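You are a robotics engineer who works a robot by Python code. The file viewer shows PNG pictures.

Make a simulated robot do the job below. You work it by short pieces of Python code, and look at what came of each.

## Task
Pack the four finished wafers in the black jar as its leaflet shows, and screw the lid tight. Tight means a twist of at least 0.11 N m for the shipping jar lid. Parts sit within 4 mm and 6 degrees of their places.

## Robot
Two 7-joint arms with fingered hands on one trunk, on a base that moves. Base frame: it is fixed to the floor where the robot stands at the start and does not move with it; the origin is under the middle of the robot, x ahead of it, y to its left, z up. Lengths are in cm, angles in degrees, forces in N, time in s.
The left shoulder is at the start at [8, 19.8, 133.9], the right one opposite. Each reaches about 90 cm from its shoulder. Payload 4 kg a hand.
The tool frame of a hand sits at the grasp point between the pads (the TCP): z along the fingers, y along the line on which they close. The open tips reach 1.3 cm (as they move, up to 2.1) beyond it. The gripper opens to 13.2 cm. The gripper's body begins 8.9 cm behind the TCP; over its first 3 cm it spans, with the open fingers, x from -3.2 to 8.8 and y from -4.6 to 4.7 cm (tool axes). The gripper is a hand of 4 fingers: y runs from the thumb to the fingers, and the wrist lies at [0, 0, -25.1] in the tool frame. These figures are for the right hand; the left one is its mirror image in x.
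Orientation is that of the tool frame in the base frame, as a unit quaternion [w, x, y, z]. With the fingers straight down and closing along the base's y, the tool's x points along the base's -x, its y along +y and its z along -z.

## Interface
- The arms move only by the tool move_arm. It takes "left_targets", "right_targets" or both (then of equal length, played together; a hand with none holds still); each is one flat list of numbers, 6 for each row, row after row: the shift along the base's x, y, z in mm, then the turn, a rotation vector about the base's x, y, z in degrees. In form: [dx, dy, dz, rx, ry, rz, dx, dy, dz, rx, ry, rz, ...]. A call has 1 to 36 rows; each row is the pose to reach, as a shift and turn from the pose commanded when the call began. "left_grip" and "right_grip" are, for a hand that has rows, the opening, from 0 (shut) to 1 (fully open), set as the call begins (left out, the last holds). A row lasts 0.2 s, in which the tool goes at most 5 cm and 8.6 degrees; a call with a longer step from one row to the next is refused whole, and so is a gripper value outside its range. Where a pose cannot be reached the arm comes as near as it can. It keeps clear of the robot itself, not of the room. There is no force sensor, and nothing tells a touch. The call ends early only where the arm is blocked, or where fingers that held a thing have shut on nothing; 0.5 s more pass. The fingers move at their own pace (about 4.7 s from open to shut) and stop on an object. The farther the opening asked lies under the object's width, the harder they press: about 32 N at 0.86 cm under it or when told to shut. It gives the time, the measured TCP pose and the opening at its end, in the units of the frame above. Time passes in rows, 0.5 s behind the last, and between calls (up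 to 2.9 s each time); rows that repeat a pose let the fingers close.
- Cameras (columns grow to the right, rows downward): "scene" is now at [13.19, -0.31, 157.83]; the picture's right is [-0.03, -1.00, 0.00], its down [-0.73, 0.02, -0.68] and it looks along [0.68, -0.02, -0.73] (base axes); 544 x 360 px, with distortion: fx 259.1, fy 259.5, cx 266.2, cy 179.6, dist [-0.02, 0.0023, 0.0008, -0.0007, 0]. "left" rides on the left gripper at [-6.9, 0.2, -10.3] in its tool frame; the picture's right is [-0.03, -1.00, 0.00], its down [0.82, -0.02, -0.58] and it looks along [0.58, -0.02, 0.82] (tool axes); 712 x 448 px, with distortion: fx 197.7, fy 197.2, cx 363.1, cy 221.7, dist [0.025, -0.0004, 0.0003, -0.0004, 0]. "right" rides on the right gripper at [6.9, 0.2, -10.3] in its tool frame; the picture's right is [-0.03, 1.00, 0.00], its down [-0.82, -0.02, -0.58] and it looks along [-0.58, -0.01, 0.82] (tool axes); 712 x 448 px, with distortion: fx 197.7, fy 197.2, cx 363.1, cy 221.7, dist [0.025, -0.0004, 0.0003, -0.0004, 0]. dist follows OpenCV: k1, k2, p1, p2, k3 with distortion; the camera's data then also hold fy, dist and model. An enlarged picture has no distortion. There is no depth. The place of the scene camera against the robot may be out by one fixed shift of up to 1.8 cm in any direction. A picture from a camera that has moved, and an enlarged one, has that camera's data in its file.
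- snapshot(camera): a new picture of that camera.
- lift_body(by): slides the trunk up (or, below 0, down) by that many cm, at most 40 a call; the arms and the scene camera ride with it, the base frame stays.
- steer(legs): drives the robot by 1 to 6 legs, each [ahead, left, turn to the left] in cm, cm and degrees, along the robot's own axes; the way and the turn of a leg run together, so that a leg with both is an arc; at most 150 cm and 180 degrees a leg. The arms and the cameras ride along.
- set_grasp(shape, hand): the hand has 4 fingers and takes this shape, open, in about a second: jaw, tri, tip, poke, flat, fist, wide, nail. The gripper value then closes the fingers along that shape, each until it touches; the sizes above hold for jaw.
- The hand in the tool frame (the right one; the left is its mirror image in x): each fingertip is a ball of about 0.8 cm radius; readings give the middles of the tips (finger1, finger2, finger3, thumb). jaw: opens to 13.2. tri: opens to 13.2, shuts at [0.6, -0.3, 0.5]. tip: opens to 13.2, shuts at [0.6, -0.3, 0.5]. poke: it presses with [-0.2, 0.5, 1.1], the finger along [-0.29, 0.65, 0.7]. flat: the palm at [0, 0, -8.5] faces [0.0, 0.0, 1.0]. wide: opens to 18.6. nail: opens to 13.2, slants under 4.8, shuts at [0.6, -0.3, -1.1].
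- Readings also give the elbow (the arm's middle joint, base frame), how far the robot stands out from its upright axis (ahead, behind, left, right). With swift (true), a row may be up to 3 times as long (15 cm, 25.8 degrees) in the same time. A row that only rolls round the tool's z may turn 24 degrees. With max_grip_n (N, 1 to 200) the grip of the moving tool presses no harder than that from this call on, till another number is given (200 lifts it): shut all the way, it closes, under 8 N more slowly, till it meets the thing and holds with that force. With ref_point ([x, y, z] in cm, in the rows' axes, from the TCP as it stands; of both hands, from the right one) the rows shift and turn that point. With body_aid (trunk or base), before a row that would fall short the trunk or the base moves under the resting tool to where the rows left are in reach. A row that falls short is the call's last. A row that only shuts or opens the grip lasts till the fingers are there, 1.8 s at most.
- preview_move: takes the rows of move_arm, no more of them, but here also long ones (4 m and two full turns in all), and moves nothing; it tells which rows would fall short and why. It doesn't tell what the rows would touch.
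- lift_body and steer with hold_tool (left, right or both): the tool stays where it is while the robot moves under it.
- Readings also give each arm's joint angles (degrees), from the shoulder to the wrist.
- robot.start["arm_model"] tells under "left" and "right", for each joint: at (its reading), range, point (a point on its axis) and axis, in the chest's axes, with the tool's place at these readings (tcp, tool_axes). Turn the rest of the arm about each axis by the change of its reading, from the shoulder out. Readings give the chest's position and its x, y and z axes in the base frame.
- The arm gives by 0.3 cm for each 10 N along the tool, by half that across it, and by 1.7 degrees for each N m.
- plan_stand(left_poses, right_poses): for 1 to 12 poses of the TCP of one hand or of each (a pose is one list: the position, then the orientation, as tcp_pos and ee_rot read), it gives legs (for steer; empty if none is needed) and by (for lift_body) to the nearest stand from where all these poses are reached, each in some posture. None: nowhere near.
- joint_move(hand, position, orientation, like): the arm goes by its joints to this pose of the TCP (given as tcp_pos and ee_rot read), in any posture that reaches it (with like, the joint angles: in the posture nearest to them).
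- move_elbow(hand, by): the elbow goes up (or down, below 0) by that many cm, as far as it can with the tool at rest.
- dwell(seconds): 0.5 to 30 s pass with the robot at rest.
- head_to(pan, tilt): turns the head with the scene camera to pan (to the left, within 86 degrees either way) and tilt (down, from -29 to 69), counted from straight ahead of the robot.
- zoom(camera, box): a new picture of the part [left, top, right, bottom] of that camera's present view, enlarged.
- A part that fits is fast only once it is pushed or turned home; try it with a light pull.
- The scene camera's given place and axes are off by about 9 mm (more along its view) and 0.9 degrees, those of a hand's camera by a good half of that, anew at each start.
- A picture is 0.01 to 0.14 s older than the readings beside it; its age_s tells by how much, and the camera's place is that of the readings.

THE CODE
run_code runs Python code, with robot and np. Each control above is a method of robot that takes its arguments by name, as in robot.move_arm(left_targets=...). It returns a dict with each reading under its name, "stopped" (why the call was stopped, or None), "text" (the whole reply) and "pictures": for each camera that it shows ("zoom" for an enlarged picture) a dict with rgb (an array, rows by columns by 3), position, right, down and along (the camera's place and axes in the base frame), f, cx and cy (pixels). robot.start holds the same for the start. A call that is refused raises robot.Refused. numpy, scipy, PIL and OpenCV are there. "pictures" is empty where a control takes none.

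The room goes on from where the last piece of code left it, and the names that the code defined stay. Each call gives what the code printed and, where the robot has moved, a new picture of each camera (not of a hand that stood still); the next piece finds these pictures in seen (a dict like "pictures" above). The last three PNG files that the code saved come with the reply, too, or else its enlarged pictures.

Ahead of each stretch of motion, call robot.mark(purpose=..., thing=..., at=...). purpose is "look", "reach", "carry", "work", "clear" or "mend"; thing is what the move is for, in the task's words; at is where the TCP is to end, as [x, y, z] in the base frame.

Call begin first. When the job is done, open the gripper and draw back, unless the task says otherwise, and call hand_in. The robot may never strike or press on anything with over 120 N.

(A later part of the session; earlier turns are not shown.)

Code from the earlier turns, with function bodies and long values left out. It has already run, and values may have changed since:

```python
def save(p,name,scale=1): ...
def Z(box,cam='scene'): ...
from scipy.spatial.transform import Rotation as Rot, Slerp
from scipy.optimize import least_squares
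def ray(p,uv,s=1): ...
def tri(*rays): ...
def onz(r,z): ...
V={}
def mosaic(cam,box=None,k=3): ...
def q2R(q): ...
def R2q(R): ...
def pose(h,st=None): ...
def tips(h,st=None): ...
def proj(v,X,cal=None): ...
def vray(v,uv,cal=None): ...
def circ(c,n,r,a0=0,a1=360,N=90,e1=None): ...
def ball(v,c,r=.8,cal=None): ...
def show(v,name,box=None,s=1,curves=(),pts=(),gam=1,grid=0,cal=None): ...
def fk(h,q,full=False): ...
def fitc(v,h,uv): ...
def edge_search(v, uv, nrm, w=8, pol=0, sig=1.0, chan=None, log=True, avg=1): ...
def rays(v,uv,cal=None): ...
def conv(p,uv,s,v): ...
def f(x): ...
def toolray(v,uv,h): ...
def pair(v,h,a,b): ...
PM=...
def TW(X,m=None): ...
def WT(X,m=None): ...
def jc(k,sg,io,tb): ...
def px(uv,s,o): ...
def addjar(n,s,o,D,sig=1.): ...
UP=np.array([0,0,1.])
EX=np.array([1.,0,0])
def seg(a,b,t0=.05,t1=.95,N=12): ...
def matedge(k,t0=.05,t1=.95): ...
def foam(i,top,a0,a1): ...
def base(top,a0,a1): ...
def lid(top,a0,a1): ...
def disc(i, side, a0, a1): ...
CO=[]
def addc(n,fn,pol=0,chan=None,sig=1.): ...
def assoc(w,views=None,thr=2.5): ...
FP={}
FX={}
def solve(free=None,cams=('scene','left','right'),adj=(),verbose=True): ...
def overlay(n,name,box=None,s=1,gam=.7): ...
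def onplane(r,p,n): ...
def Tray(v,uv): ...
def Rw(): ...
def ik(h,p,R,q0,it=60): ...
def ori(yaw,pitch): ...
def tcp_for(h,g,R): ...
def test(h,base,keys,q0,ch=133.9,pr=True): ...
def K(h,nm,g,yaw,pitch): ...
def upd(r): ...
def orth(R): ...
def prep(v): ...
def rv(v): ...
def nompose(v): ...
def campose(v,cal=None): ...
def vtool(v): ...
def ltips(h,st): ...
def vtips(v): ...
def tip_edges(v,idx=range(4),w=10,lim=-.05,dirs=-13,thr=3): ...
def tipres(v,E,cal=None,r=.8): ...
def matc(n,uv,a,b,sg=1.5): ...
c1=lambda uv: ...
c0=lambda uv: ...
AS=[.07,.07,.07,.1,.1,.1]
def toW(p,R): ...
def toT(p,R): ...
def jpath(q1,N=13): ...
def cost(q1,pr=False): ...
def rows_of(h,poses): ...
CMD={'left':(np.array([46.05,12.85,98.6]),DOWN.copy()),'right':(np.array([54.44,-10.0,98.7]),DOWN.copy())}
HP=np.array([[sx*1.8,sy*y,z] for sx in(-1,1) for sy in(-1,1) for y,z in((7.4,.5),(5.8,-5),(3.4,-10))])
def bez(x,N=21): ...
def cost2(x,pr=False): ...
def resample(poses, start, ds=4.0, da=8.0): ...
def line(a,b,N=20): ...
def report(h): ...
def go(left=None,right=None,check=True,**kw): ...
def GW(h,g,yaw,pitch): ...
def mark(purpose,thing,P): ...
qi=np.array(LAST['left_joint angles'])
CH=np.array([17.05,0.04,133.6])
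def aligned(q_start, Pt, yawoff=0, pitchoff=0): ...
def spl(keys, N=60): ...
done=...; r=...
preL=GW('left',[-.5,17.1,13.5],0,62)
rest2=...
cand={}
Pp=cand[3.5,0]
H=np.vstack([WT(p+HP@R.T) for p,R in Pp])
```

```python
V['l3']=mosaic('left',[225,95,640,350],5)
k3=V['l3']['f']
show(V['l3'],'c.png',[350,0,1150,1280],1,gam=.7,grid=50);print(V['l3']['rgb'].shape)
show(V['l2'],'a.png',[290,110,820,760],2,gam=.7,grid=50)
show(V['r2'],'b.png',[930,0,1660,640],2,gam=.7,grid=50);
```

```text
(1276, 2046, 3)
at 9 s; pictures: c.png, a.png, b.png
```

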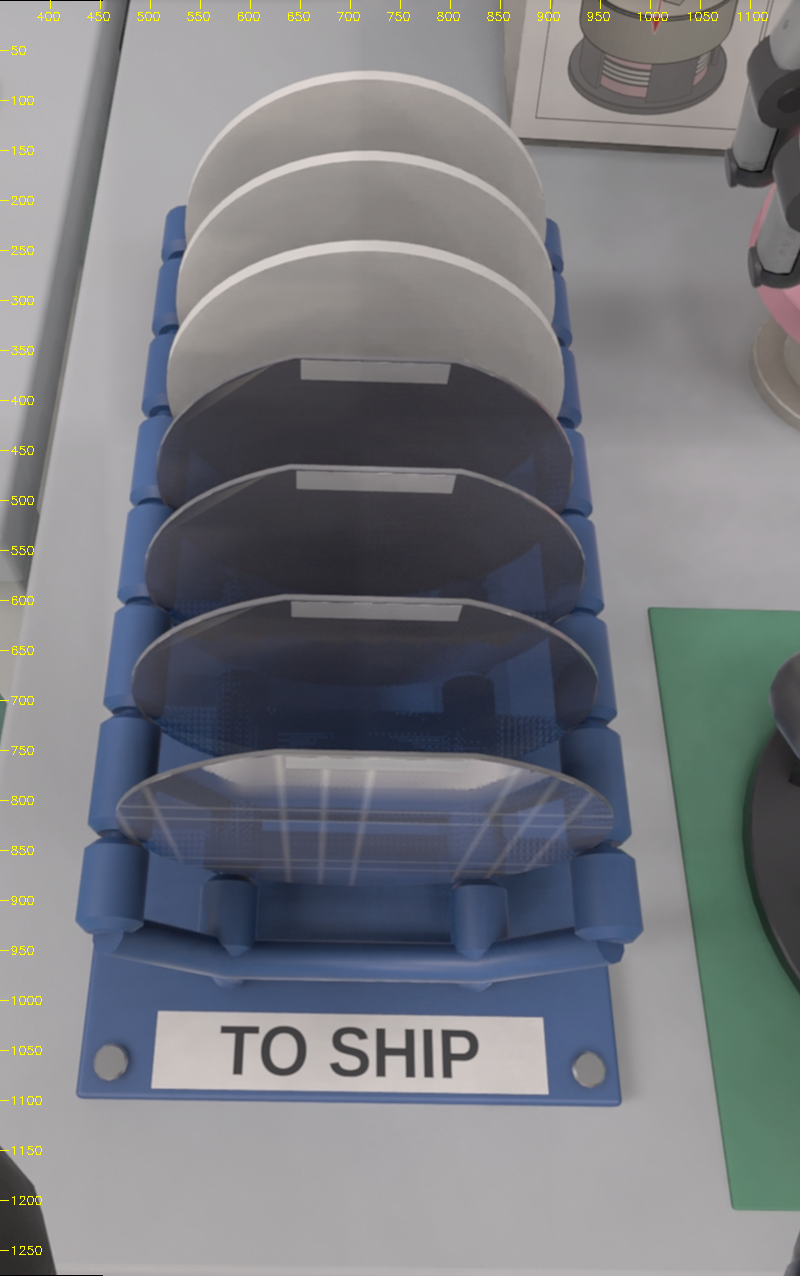

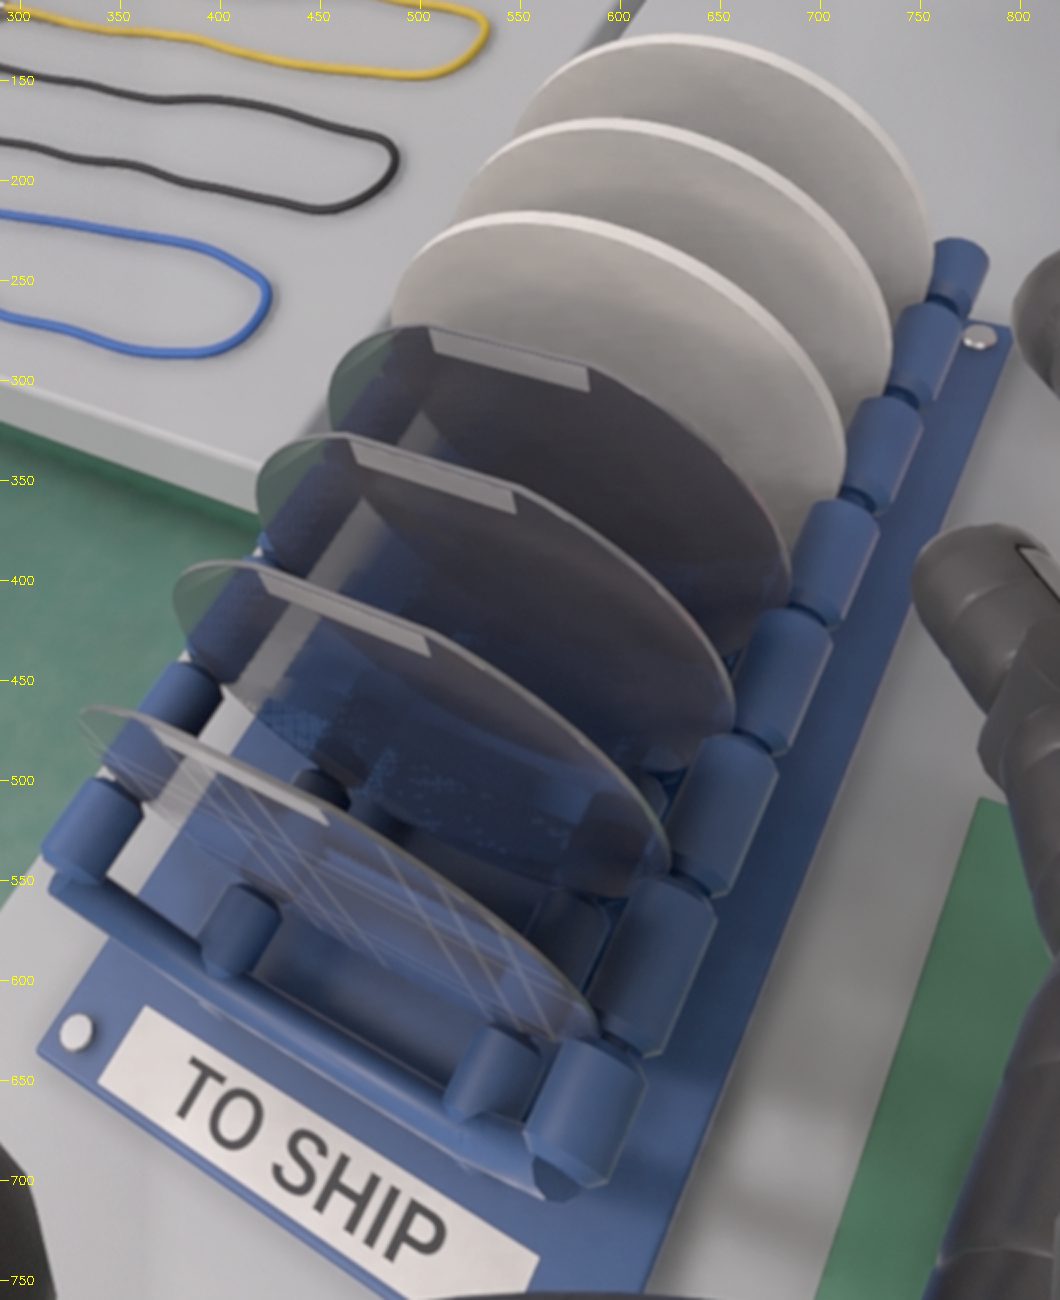

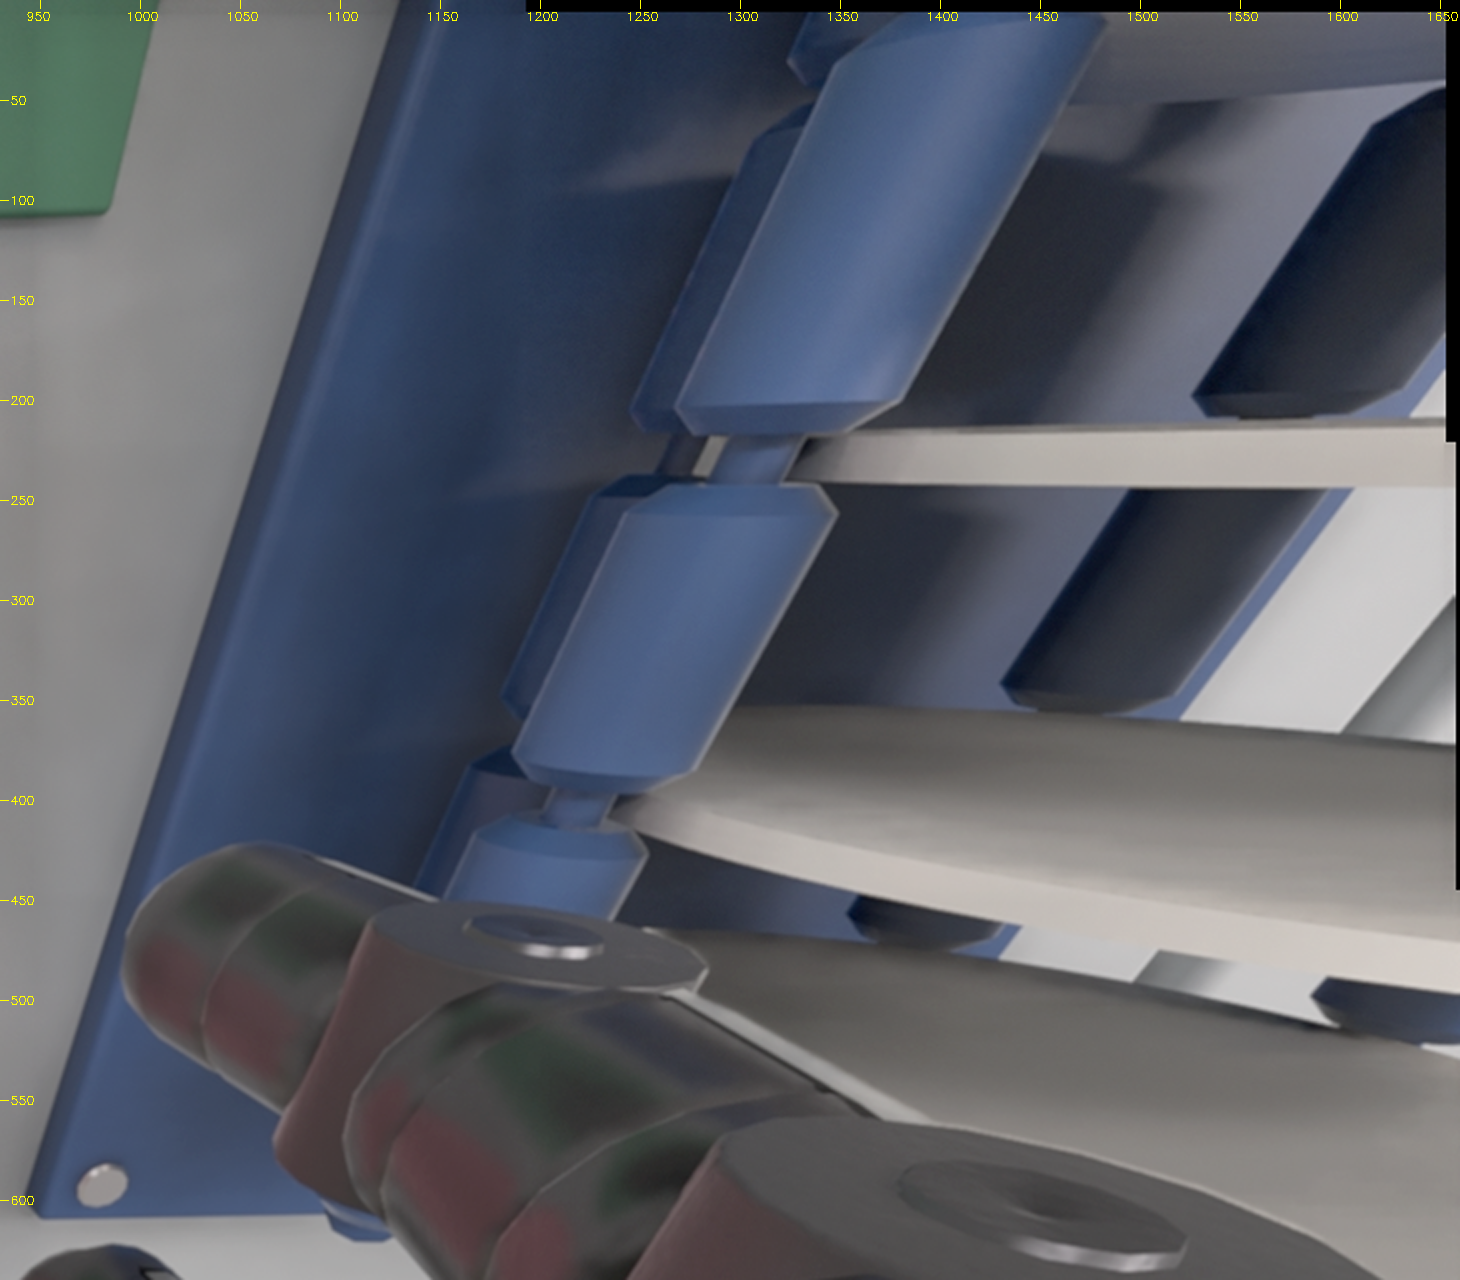

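```python
PM.update(tw=.15,ts=.3,hmat=.1)
def disc(i,side,a0,a1):
    return lambda m:circ([m['d%d'%i]+side*m['tw' if i<4 else 'ts']/2,m['dv'],m['dh']],EX,m['rd'] if i<4 else m['rs'],a0,a1,max(4,int(abs(a1-a0)/7)),UP)
CO[:]=[c for c in CO if not c['fn'].__qualname__.startswith(('disc','lid'))]
for k in['groove0','groove3','groove6']: FP.pop(k)
for i in range(7): PM['d%d'%i]=-.9+2.8*i
a2=lambda uv:px(uv,2,[290,110]);a3=lambda uv:px(uv,1,[350,0]);b2=lambda uv:px(uv,2,[930,0])
FP['screwBR'].update(l2=a2((979,336)),r2=b2((101,1184)))
FP['screwFR'].update(l3=a3((589,1070)));FP['screwFL']={'s0':c0((56,1086)),'l2':a2((76,1032)),'l3':a3((110,1062))}
FP['mk1L'].update(l2=a2((266,589)),l3=a3((292,617)));FP['mk1R'].update(l2=a2((431,657)),l3=a3((459,621)))
FP['mk3L'].update(l2=a2((433,350)),l3=a3((302,380)));FP['mk3R'].update(l2=a2((590,392)),l3=a3((448,384)))
FP['labTL']={'s0':c0((133,1055)),'l2':a2((146,1006)),'l3':a3((158,1011))};FP['labBL']={'s0':c0((88,1123)),'l2':a2((97,1082)),'l3':a3((151,1088))};FP['labTR']={'s0':c0((563,1173)),'l2':a2((540,1257)),'l3':a3((544,1018))}
matc('l3',a3((648,607)),1,1);matc('l3',a3((732,1210)),-1,1);matc('l2',a2((979,797)),1,1);matc('l2',(1360,722),1,-1,2);matc('r2',(278,128),1,-1,2);matc('r2',(985,107),1,1,2)
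for n in('l2','l3','r2'):
    V[n]['adjs']=AS;V[n]['tipE']=tip_edges(V[n],w=7,dirs=5)
ALL=['s0','r0','s1','r1','l1','l2','l3','r2']
solve(['Cx','Cy','zt','th','hm'],adj=ALL,verbose=False)
def adddisc(n,i,a0,a1):
    if i>=4: addc(n,disc(i,1,a0,a1),-1);addc(n,disc(i,-1,max(a0,-40),min(a1,45)),1)
    else:
        for b0,b1 in((a0,-24),(24,a1)):
            if b1>b0: addc(n,disc(i,1,b0,b1),1 if i==3 else -1)
for i in range(7): adddisc('l3',i,-62,62)
addc('l3',disc(0,-1,165,195));addc('l3',disc(1,-1,24,60),1);addc('l3',disc(1,-1,-60,-24),1)
for i in range(7): adddisc('l2',i,-35 if i>3 else 0,70)
for n in('s0','s1'):
    for i in(4,5,6): addc(n,disc(i,1,-45,55),-1)
    addc(n,disc(3,1,24,75),1)
for fn in[foam(1,1,-80,80),foam(1,0,150,210),matedge(0),base(0,-12,12)]: addc('r2',fn)
addc('r2',disc(4,1,55,80));addc('r2',disc(4,-1,55,80))
for fn in[foam(1,1,-90,60),foam(1,0,180,220),matedge(1,.02,.3),matedge(0,.02,.35),matedge(3,.85,.98)]: addc('l2',fn)
for fn in[foam(1,1,-110,0),foam(1,0,130,230),foam(2,1,-130,-60),foam(2,0,135,210),matedge(1),matedge(0,.65,.98),base(0,70,135)]: addc('l3',fn)
assoc(4);solve(adj=ALL,verbose=False);assoc(2.5);solve(adj=ALL)
for n in ALL: print(n,V[n]['adj'])
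for k in FP: print(k,WT(FX[k]))
for n in('l3','r2'): p,R=vtool(V[n]);h=V[n]['cam'];print(n,WT(p),Rw().T@(p-CMD[h][0]),Rw().T@Rot.from_matrix(R@CMD[h][1].T).as_rotvec(degrees=True))
overlay('l3','a.png',None,.8);overlay('r2','b.png');overlay('l2','c.png')
```

```text
{'s0 pts': (58, 0.52), 'r0 pts': (56, 0.54), 's1 pts': (50, 0.49), 'l1 pts': (12, 0.59), 'r1 pts': (4, 1.03), 'l3 pts': (4, 0.58), 'l2 pts': (4, 0.5), 'r2 pts': (4, 0.32), 's0 edges': (182, 0.24), 'r0 edges': (141, 0.55), 's1 edges': (167, 0.26), 'r1 edges': (127, 0.38), 'l1 edges': (31, 0.52), 'l3 edges': (247, 0.23), 'l2 edges': (175, 0.18), 'r2 edges': (58, 0.29), 's0 free': (40, 0.33), 'r0 free': (2, 0.18), 's1 free': (32, 0.41), 'r1 free': (4, 0.34), 'l2 free': (18, 0.38), 'r2 free': (2, 0.33), 'l3 free': (18, 0.22), 'r0 tips': (65, 0.65), 'l0 tips': (70, 0.73), 'l2 tips': (68, 0.84), 'r2 tips': (62, 0.87), 'l3 tips': (68, 0.66), 's0 tipuv': (4, 0.85), 's1 tipuv': (8, 0.65), 'prior': (18, 0.76), 'adj': (48, 0.52), 'reg': (39, 0.0)}
{'Cx': 62.45, 'Cy': 4.08, 'zt': 85.05, 'th': -20.99, 'hm': 8.01, 'ju': 0.0, 'jv': 0.01, 'jy': 0.0, 'Rb': 6.33, 'hb': 0.76, 'ri': 5.18, 'ro': 5.52, 'hw': 4.1, 'al': 20.73, 'f1u': 17.48, 'f1v': 0.01, 'f2u': 17.49, 'f2v': -14.98, 'rf': 4.93, 'hf': 5.41, 'tf': 0.93, 'dv': 16.99, 'dh': 6.52, 'rd': 4.99, 'rs': 5.0, 'lu': 10.08, 'lv': -36.84, 'rl': 6.29, 'hl': 3.6, 'd0': -0.95, 'd1': 1.92, 'd2': 4.72, 'd3': 7.32, 'd4': 10.27, 'd5': 13.06, 'd6': 15.85, 'tw': 0.12, 'ts': 0.33, 'hmat': 0.1}
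{'scene': array([ 0.451,  0.502, -2.95 ,  0.177,  0.378,  1.381]), 'left': array([-0.586,  0.061, -0.527, -0.137,  0.076, -0.198]), 'right': array([-0.112,  0.568,  2.21 , -0.466, -0.031, -0.105])}
s0 [ 0.031 -0.001 -0.019  0.018 -0.013 -0.016]
r0 [ 0.106 -0.01  -0.003  0.007 -0.036 -0.06 ]
s1 [-0.034 -0.001  0.019 -0.015  0.011  0.007]
r1 [-0.038 -0.01  -0.04  -0.003  0.02   0.001]
l1 [-0.062  0.069  0.107 -0.013  0.012 -0.044]
l2 [ 0.091 -0.022  0.002 -0.009  0.064  0.066]
l3 [-0.014  0.007  0.011  0.027  0.052 -0.008]
r2 [ 0.007  0.007 -0.042 -0.014 -0.092 -0.   ]
screwBR [20.039 11.291  0.839]
screwFR [-5.081 11.287  0.88 ]
plateScrew [ 20.694 -48.778   0.872]
blade1 [  0.987 -37.19   19.533]
blade2 [ -4.147 -37.13   19.556]
pin1 [  0.581 -37.87   19.666]
pin2 [ -3.551 -37.835  19.648]
leafTL [43.735 10.487 26.309]
leafTR [ 42.943 -31.588  25.977]
leafBR [ 27.317 -31.011   0.469]
vent [42.611 46.69   5.099]
lift [41.843 51.464 12.17 ]
mk1L [ 1.82  18.479 10.687]
mk1R [ 1.847 15.45  10.621]
mk3L [ 7.294 18.465 10.7  ]
mk3R [ 7.369 15.452 10.601]
screwFL [-5.071 22.688  0.872]
labTL [-3.909 21.678  0.752]
labBL [-5.616 21.681  0.772]
labTR [-3.916 12.261  0.799]
l3 [-0.329 17.095 15.242] [-0.315 -0.019 -0.059] [-0.236  0.093 -0.03 ]
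r2 [15.176  0.164  9.452] [-0.153  0.14  -0.025] [-0.079 -0.046  0.166]
at 9 s; pictures: a.png, b.png, c.png
```

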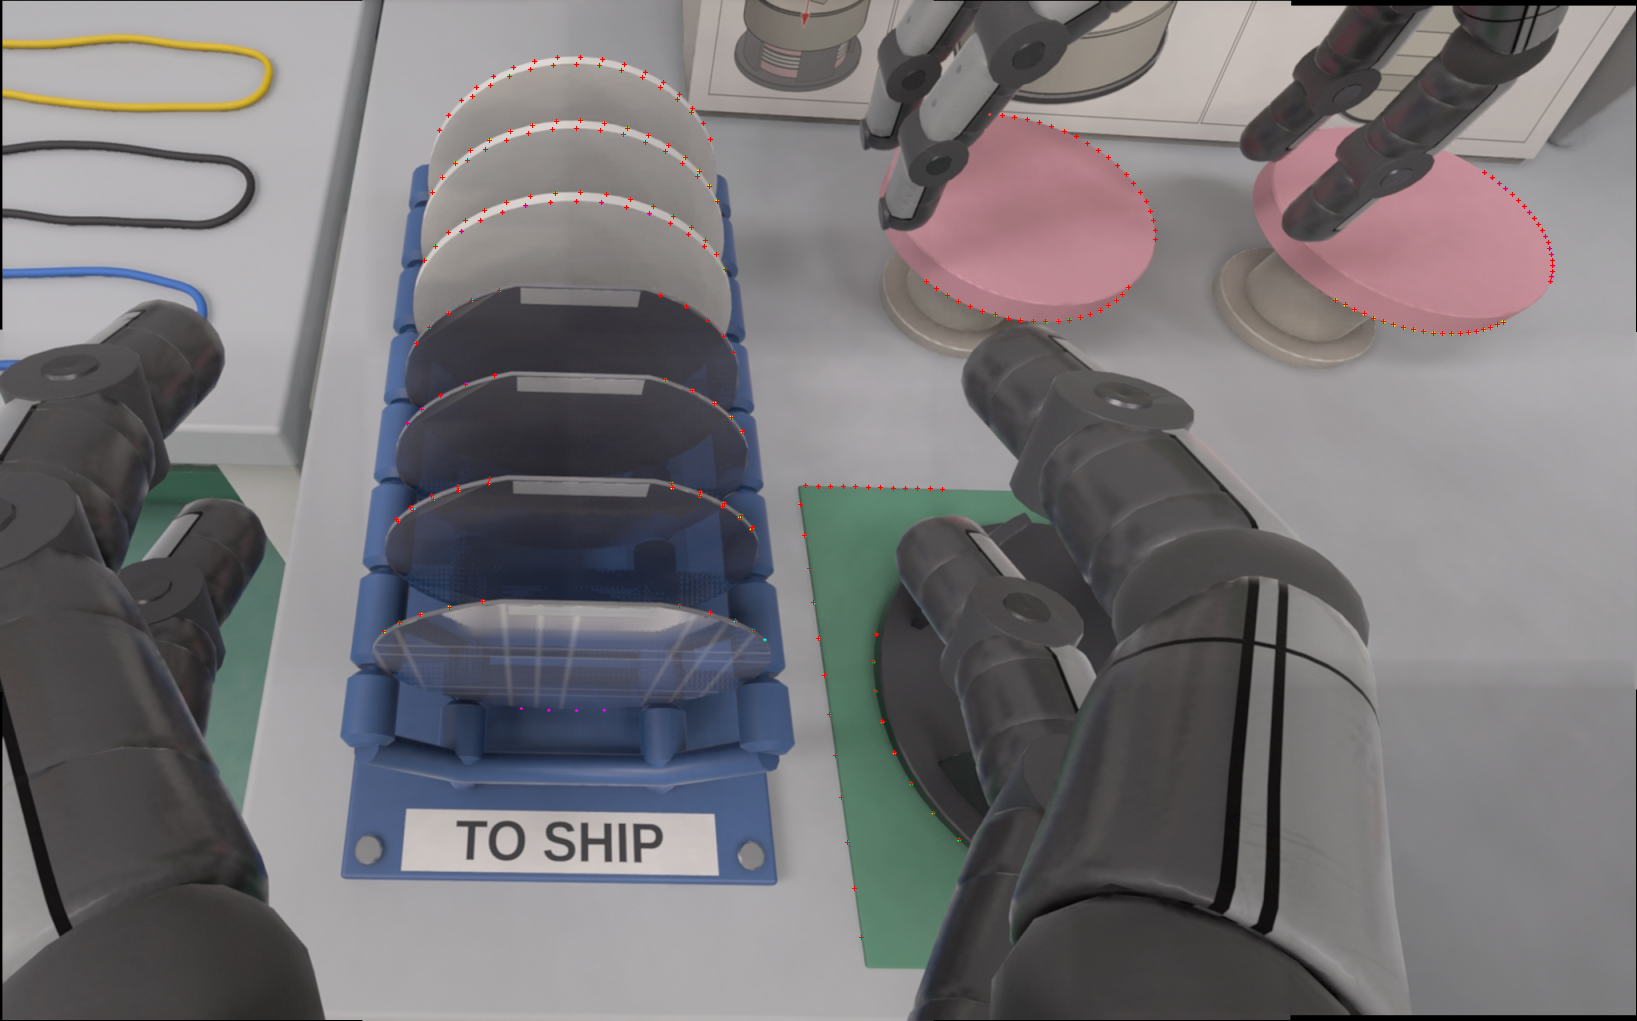

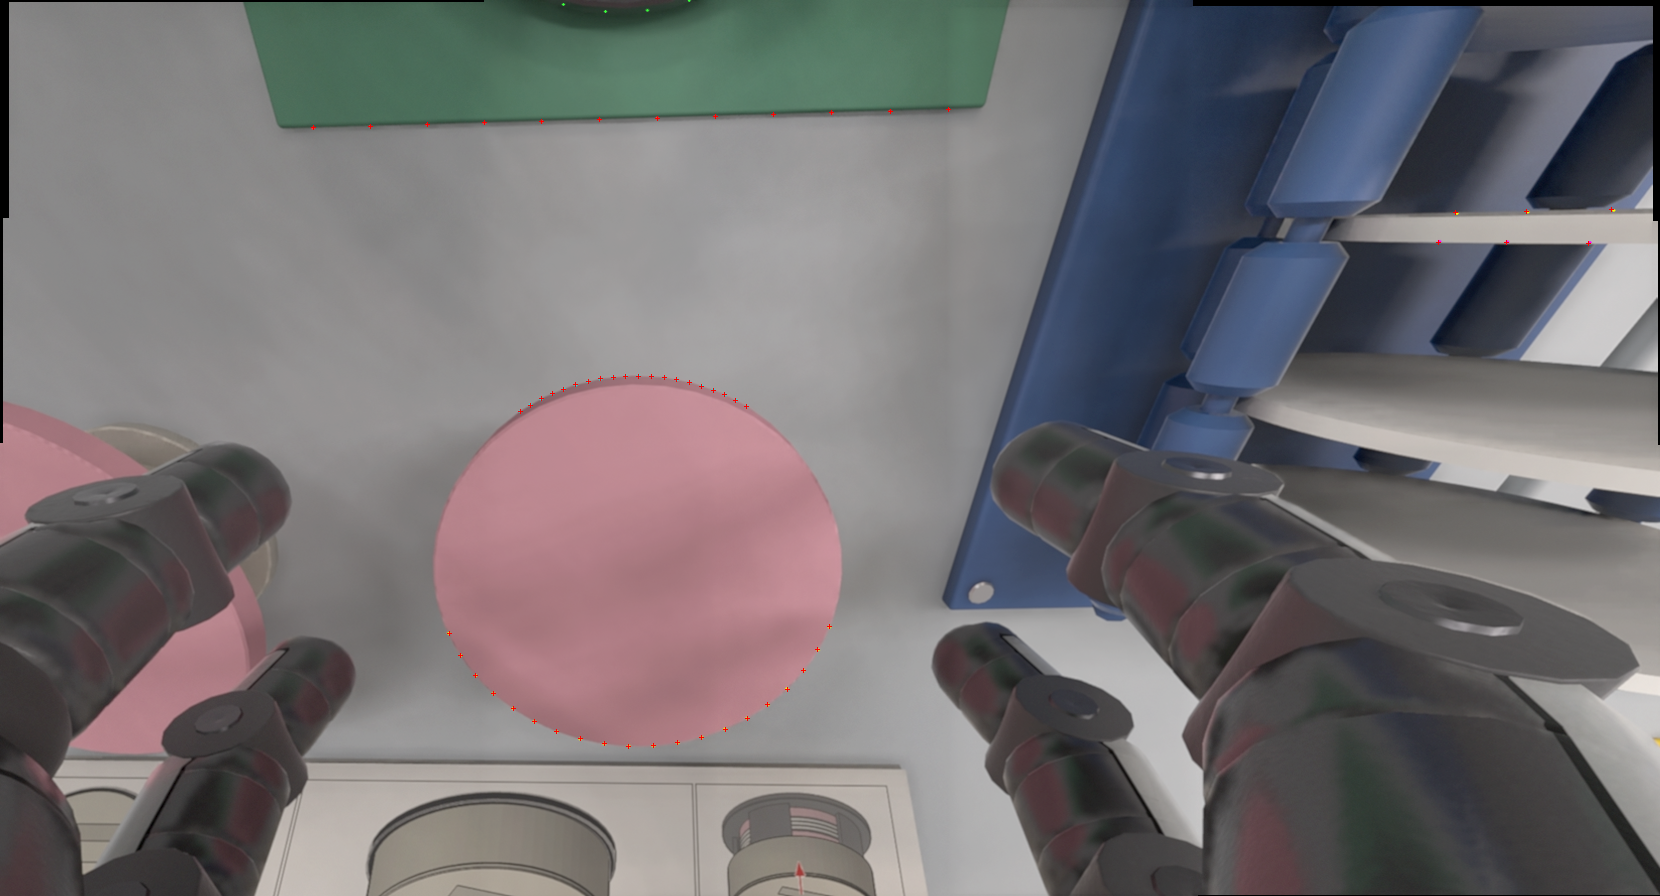

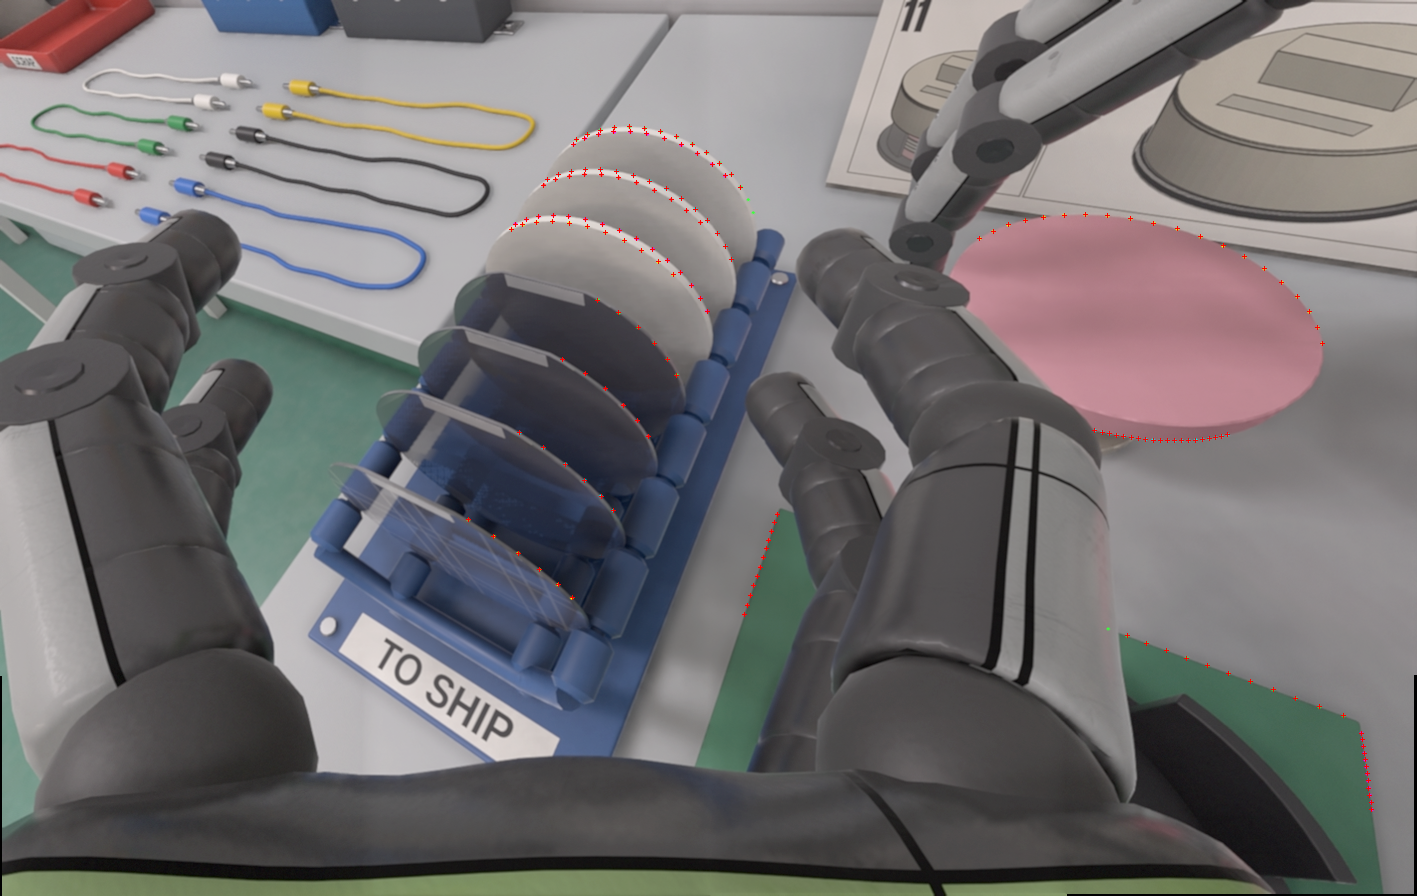

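```python
obs=[('r2',b2((676,408)),-1),('r2',b2((832,72)),-1),('r2',b2((903,398)),-1),('r2',b2((1105,22)),-1),('r2',b2((623,514)),-1),('r2',b2((512,752)),-1),('r2',b2((838,514)),-1),('r2',b2((696,769)),-1),
('l3',a3((77,915)),1),('l3',a3((83,850)),1),('l3',a3((145,855)),1),('l3',a3((88,825)),1),('l3',a3((104,703)),1),('l3',a3((642,920)),-1),('l3',a3((631,835)),-1),('l3',a3((573,865)),-1),('l3',a3((617,712)),-1),
('l2',a2((647,1082)),-1),('l2',a2((525,1130)),-1),('l2',a2((718,925)),-1),('l2',a2((43,845)),1),('l2',a2((778,775)),-1)]
def f(x):
    r=[]
    for n,uv,sg in obs:
        o,d=Tray(V[n],uv);nn=np.cross(d,EX);nn/=np.linalg.norm(nn);r.append(abs((np.array([0,PM['dv']+sg*x[0],x[1]])-o)@nn)-x[2])
    return r
s=least_squares(f,[5.2,5.4,.7]);print('rail',s.x,np.round(s.fun,2))
print('DIP',pair(V['r2'],'right',(1198,465),(1075,704)),pair(V['r2'],'right',(105,493),(218,717)))
o,d=toolray(V['r2'],(1452,605),'right');print('PIP',o+d*(2.9-o[0])/d[0])
o,d=toolray(V['l3'],np.array((938,163))/.8,'right');print('DIP',o+d*(2.72-o[0])/d[0])
o,d=toolray(V['l3'],np.array((1030,54))/.8,'right');print('PIP',o+d*(2.9-o[0])/d[0])
for uv in((1113,462),(1284,485)): o,d=toolray(V['r2'],uv,'right');print('DIP rim',o+d*(2.65-o[0])/d[0])
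```

```text
rail [5.212 5.435 0.671] [ 0.    0.02  0.04  0.    0.03  0.02  0.04  0.04 -0.04  0.01 -0.06 -0.03 -0.03  0.01 -0.01 -0.06  0.01 -0.01  0.    0.06 -0.07  0.02]
DIP (array([ 2.828,  6.548, -1.878]), [0.01, 0.01]) (array([ 2.708, -6.607, -1.645]), [0.07, 0.07])
PIP [ 2.9    5.862 -5.13 ]
DIP [ 2.72   6.692 -1.671]
PIP [ 2.9    6.022 -5.043]
DIP rim [ 2.65   6.087 -1.172]
DIP rim [ 2.65   7.435 -2.095]
at 9 s; pictures: none, as the robot has not moved
```

```python
GP={'left':np.array([1.79,0,.55]),'right':np.array([-1.79,0,.55])}
CMD['left']=vtool(V['l3']);CMD['right']=vtool(V['r2'])
def ease(a,b,n):
    w=Rot.from_matrix(b[1]@a[1].T).as_rotvec(degrees=True);ts=np.linspace(0,1,n+1)[1:];ts=.5*ts+.5*(3*ts**2-2*ts**3)
    return [(a[0]+(b[0]-a[0])*t,rv(w*t)@a[1]) for t in ts]
Pg=GW('right',[PM['f1u']-.5,PM['f1v'],5.15],0,0)
mark('reach','bottom foam pad',Pg)
go(right=ease(CMD['right'],Pg,3))
go(right=[Pg]*2,right_grip=9.4/13.2,max_grip_n=6)
V['r3']=mosaic('right',[150,60,580,330],3);V['l4']=mosaic('left',[420,100,560,190],5)
show(V['r3'],'a.png',gam=.7,curves=[TW(foam(1,1,0,360)(PM))]+[ball(V['r3'],c) for c in vtips(V['r3'])]);show(V['l4'],'b.png',s=1.5,gam=.7,curves=[TW(foam(1,1,0,360)(PM))]);
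```

```text
right t 10.8 tcpT [15.18 -0.02  5.74] err [-0.01 -0.03  0.04] [-0.13  0.09  0.14] w 11.28 q [-19.4, 26.2, 37.8, 36.3, 136.3, 124.7, 86.6] chest [17.01, 0.07, 133.31] 
   tips [[1.84, 6.44, 0.62], [-1.72, 6.42, 0.64], [-1.75, -6.49, 0.52], [1.75, -6.51, 0.49]]
["right joints allow a turn about the tool's z of: [90.0, -260.0]"]
right t 12.5 tcpT [15.18 -0.05  5.76] err [-0.01 -0.07  0.06] [-0.13  0.09  0.14] w 9.15 q [-19.3, 26.1, 37.8, 36.3, 136.3, 124.8, 86.6] chest [17.01, 0.07, 133.31] 
   tips [[1.76, 5.48, 0.51], [-1.81, 5.65, 0.53], [-1.77, -5.73, 0.5], [1.78, -5.45, 0.54]]
["right joints allow a turn about the tool's z of: [90.0, -260.0]"]
at 13 s; pictures: scene, right, a.png, b.png
```

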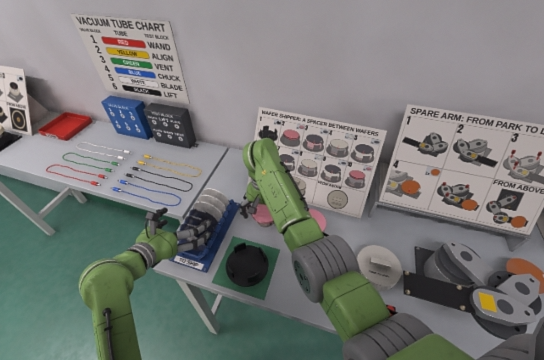

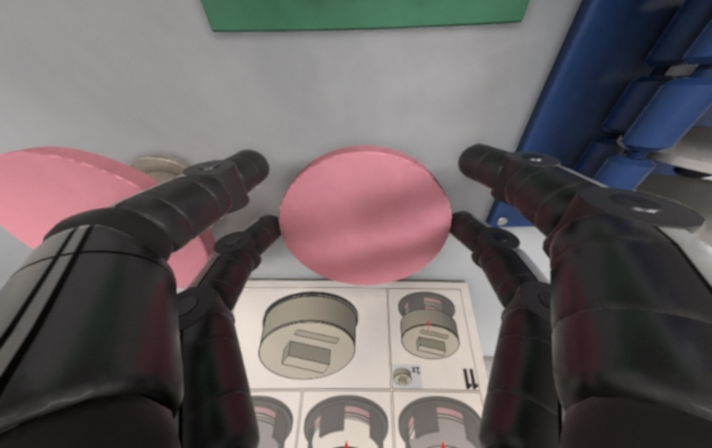

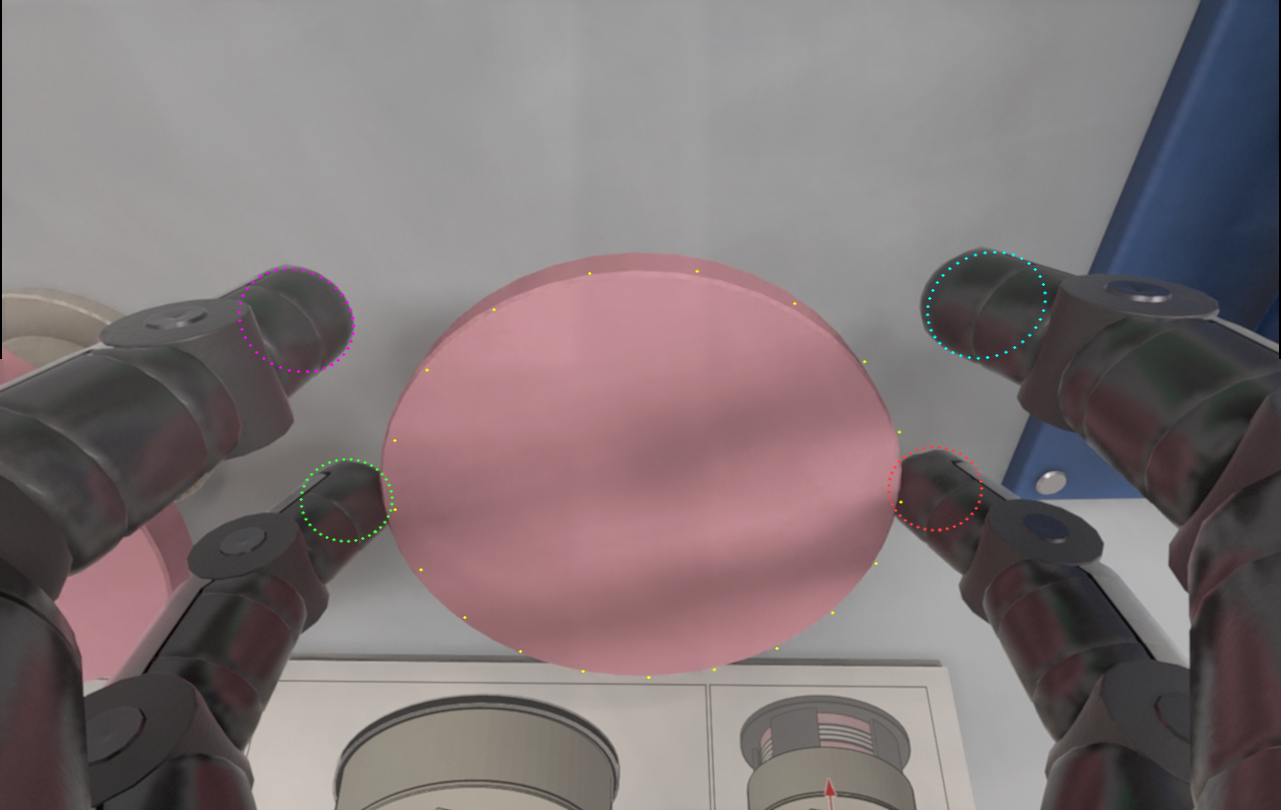

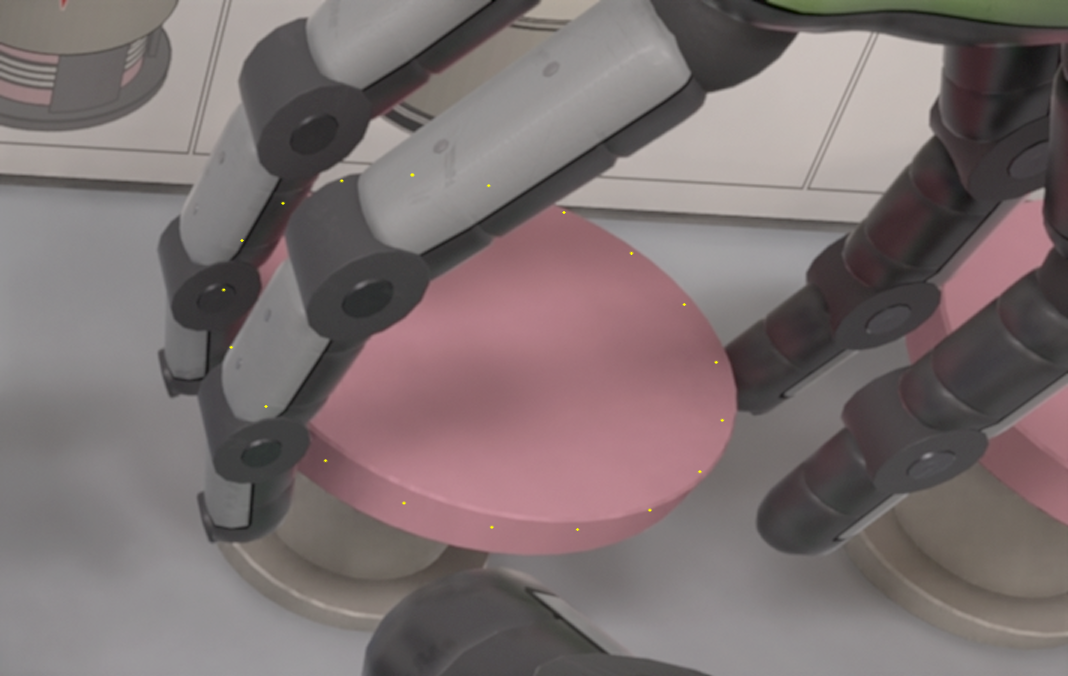

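```python
def tooledges(v,curves,w,thr=2.5):
    p,R=vtool(v);out=[]
    for cu,pol,chan in curves:
        uv=proj(v,p+cu@R.T);tg=np.gradient(uv,axis=0);n=np.c_[tg[:,1],-tg[:,0]];n/=np.linalg.norm(n,axis=1)[:,None]
        e,m=edge_search(v,uv,n,w,pol,chan=chan);out.append((e,n,m>thr))
    return out
def dcurve(x,r,off,a0,a1,N=None):
    Rr=rv([x[3],0,0])@rv([0,x[4],0]);N=N or max(4,int(abs(a1-a0)/4))
    return x[:3]+circ([0,0,off],UP,r,a0,a1,N)@Rr.T
def fitheld(v,x0,r,arcs,ws=(14,6,3),name=None,gam=.7,thr=2.5):
    # x: centre in tool frame, tilt about x, tilt about y; arcs: (offset along z,a0,a1,pol,chan)
    x=np.array(x0,float);p,R=vtool(v)
    for w in ws:
        E=tooledges(v,[(dcurve(x,r,o,a,b),pol,ch) for o,a,b,pol,ch in arcs],w,thr)
        f=lambda y:np.concatenate([np.sum((proj(v,p+dcurve(y,r,o,a,b)@R.T)-e)*n,1)[ok] for (o,a,b,_,_),(e,n,ok) in zip(arcs,E)]+[(y-x0)/[2,2,2,20,20]])
        s=least_squares(f,x,loss='cauchy',f_scale=max(.7,w/5));x=s.x
    print('held',x.round(2),'n',len(s.fun)-5,'med',np.median(np.abs(s.fun)).round(2),'| table centre',WT(p+R@x[:3]).round(2),'normal',(Rw().T@R@rv([x[3],0,0])@rv([0,x[4],0])@[0,0,-1]).round(3))
    if name: show(v,name,curves=[p+dcurve(x,r,arcs[0][0],0,360,120)@R.T],pts=np.vstack([e[ok] for e,n,ok in E]),gam=gam)
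    return x
FA=[(-.47,100,260,0,None),(.47,-60,60,0,None)]
x3=fitheld(V['r3'],[-2.3,0,.7,0,0],4.93,FA)
P1=(Pg[0]+[0,0,1.0],Pg[1])
mark('carry','bottom foam pad',GW('right',[-.5,0,1.6],0,0))
go(right=ease(Pg,P1,2))
V['r4']=mosaic('right',[245,140,482,289],3)
x4=fitheld(V['r4'],x3,4.93,FA,name='a.png')
```

```text
held [-2.34 -0.04  0.73 -0.24  1.85] n 70 med 0.21 | table centre [17.44 -0.12  5.06] normal [ 0.033 -0.003  0.999]
right t 13.4 tcpT [15.21 -0.07  6.73] err [ 0.02 -0.08  0.03] [-0.13  0.09  0.14] w 9.52 q [-19.4, 26.0, 39.3, 36.2, 135.0, 126.7, 85.4] chest [17.0, 0.08, 133.31] 
   tips [[1.76, 5.48, 0.51], [-1.81, 5.65, 0.53], [-1.74, -5.68, 0.53], [1.78, -5.45, 0.54]]
["right joints allow a turn about the tool's z of: [90.0, -260.0]"]
held [-2.34 -0.02  0.79 -0.27  2.25] n 70 med 0.21 | table centre [17.47 -0.17  5.95] normal [ 0.039 -0.003  0.999]
at 13 s; pictures: scene, right, a.png
```

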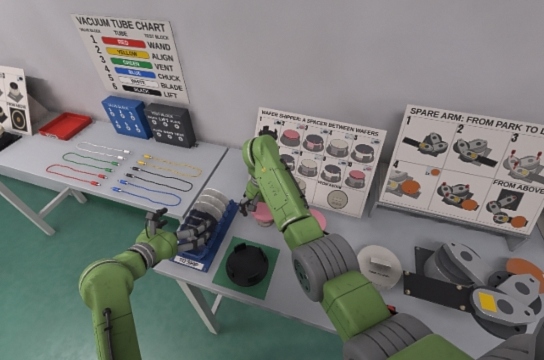

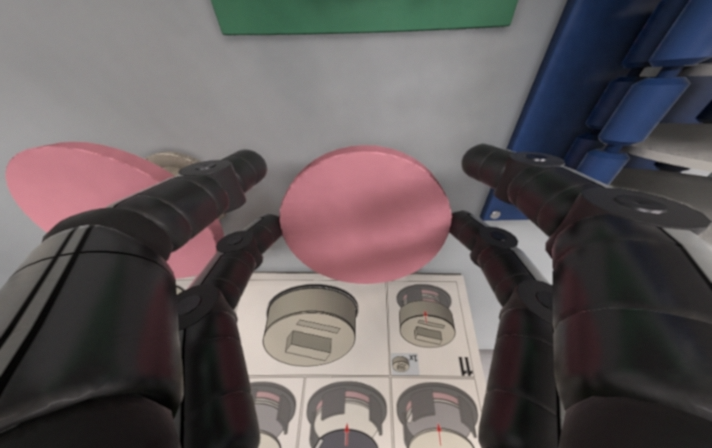

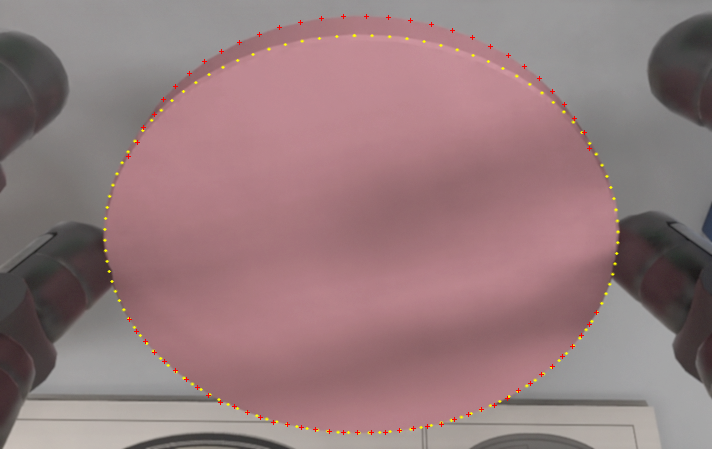

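```python
def OW(h,c,x,R): return toW(np.array(c,float)-R@np.array(x[:3]),R)   # tool pose putting held centre x at table point c
P2=OW('right',[0,0,5.5],x4,ori(0,0))
Pp=ease(P1,P2,7);Pp=[(p+[0,0,.6*np.sin(np.pi*(i+1)/7)],R) for i,(p,R) in enumerate(Pp)]
go(right=Pp)
V['r5']=mosaic('right',[170,60,560,340],3)
x5=fitheld(V['r5'],x4,4.93,FA)
def jarcurves(m=None):
    m=m or PM;c=[]
    for k in range(4):
        a=45+90*k+m['jy']
        c.append(np.vstack([circ([m['ju'],m['jv'],m['hw']],UP,r,a-m['al'],a+m['al'],12) for r in(m['ri'],m['ro'])]))
    return [TW(np.vstack(c)),TW(np.vstack([matedge(k,0,1)(m) for k in range(4)])),TW(base(1,0,360)(m))]
show(V['r5'],'a.png',gam=.6,curves=jarcurves());
```

```text
right t 15.3 tcpT [-2.57 -0.    6.62] err [-0.23 -0.02  0.32] [0.   0.   0.01] w 9.46 q [-34.9, -8.7, 61.9, 56.8, 124.4, 142.0, 90.4] chest [16.97, 0.07, 133.44] 
   tips [[1.76, 5.48, 0.51], [-1.79, 5.5, 0.55], [-1.88, -5.52, 0.48], [1.78, -5.45, 0.54]]
["right joints allow a turn about the tool's z of: [100.0, -270.0]"]
held [-2.33 -0.01  0.75 -0.33  2.49] n 70 med 0.22 | table centre [-0.2  -0.04  5.88] normal [ 0.043 -0.005  0.999]
at 15 s; pictures: scene, right, a.png
```

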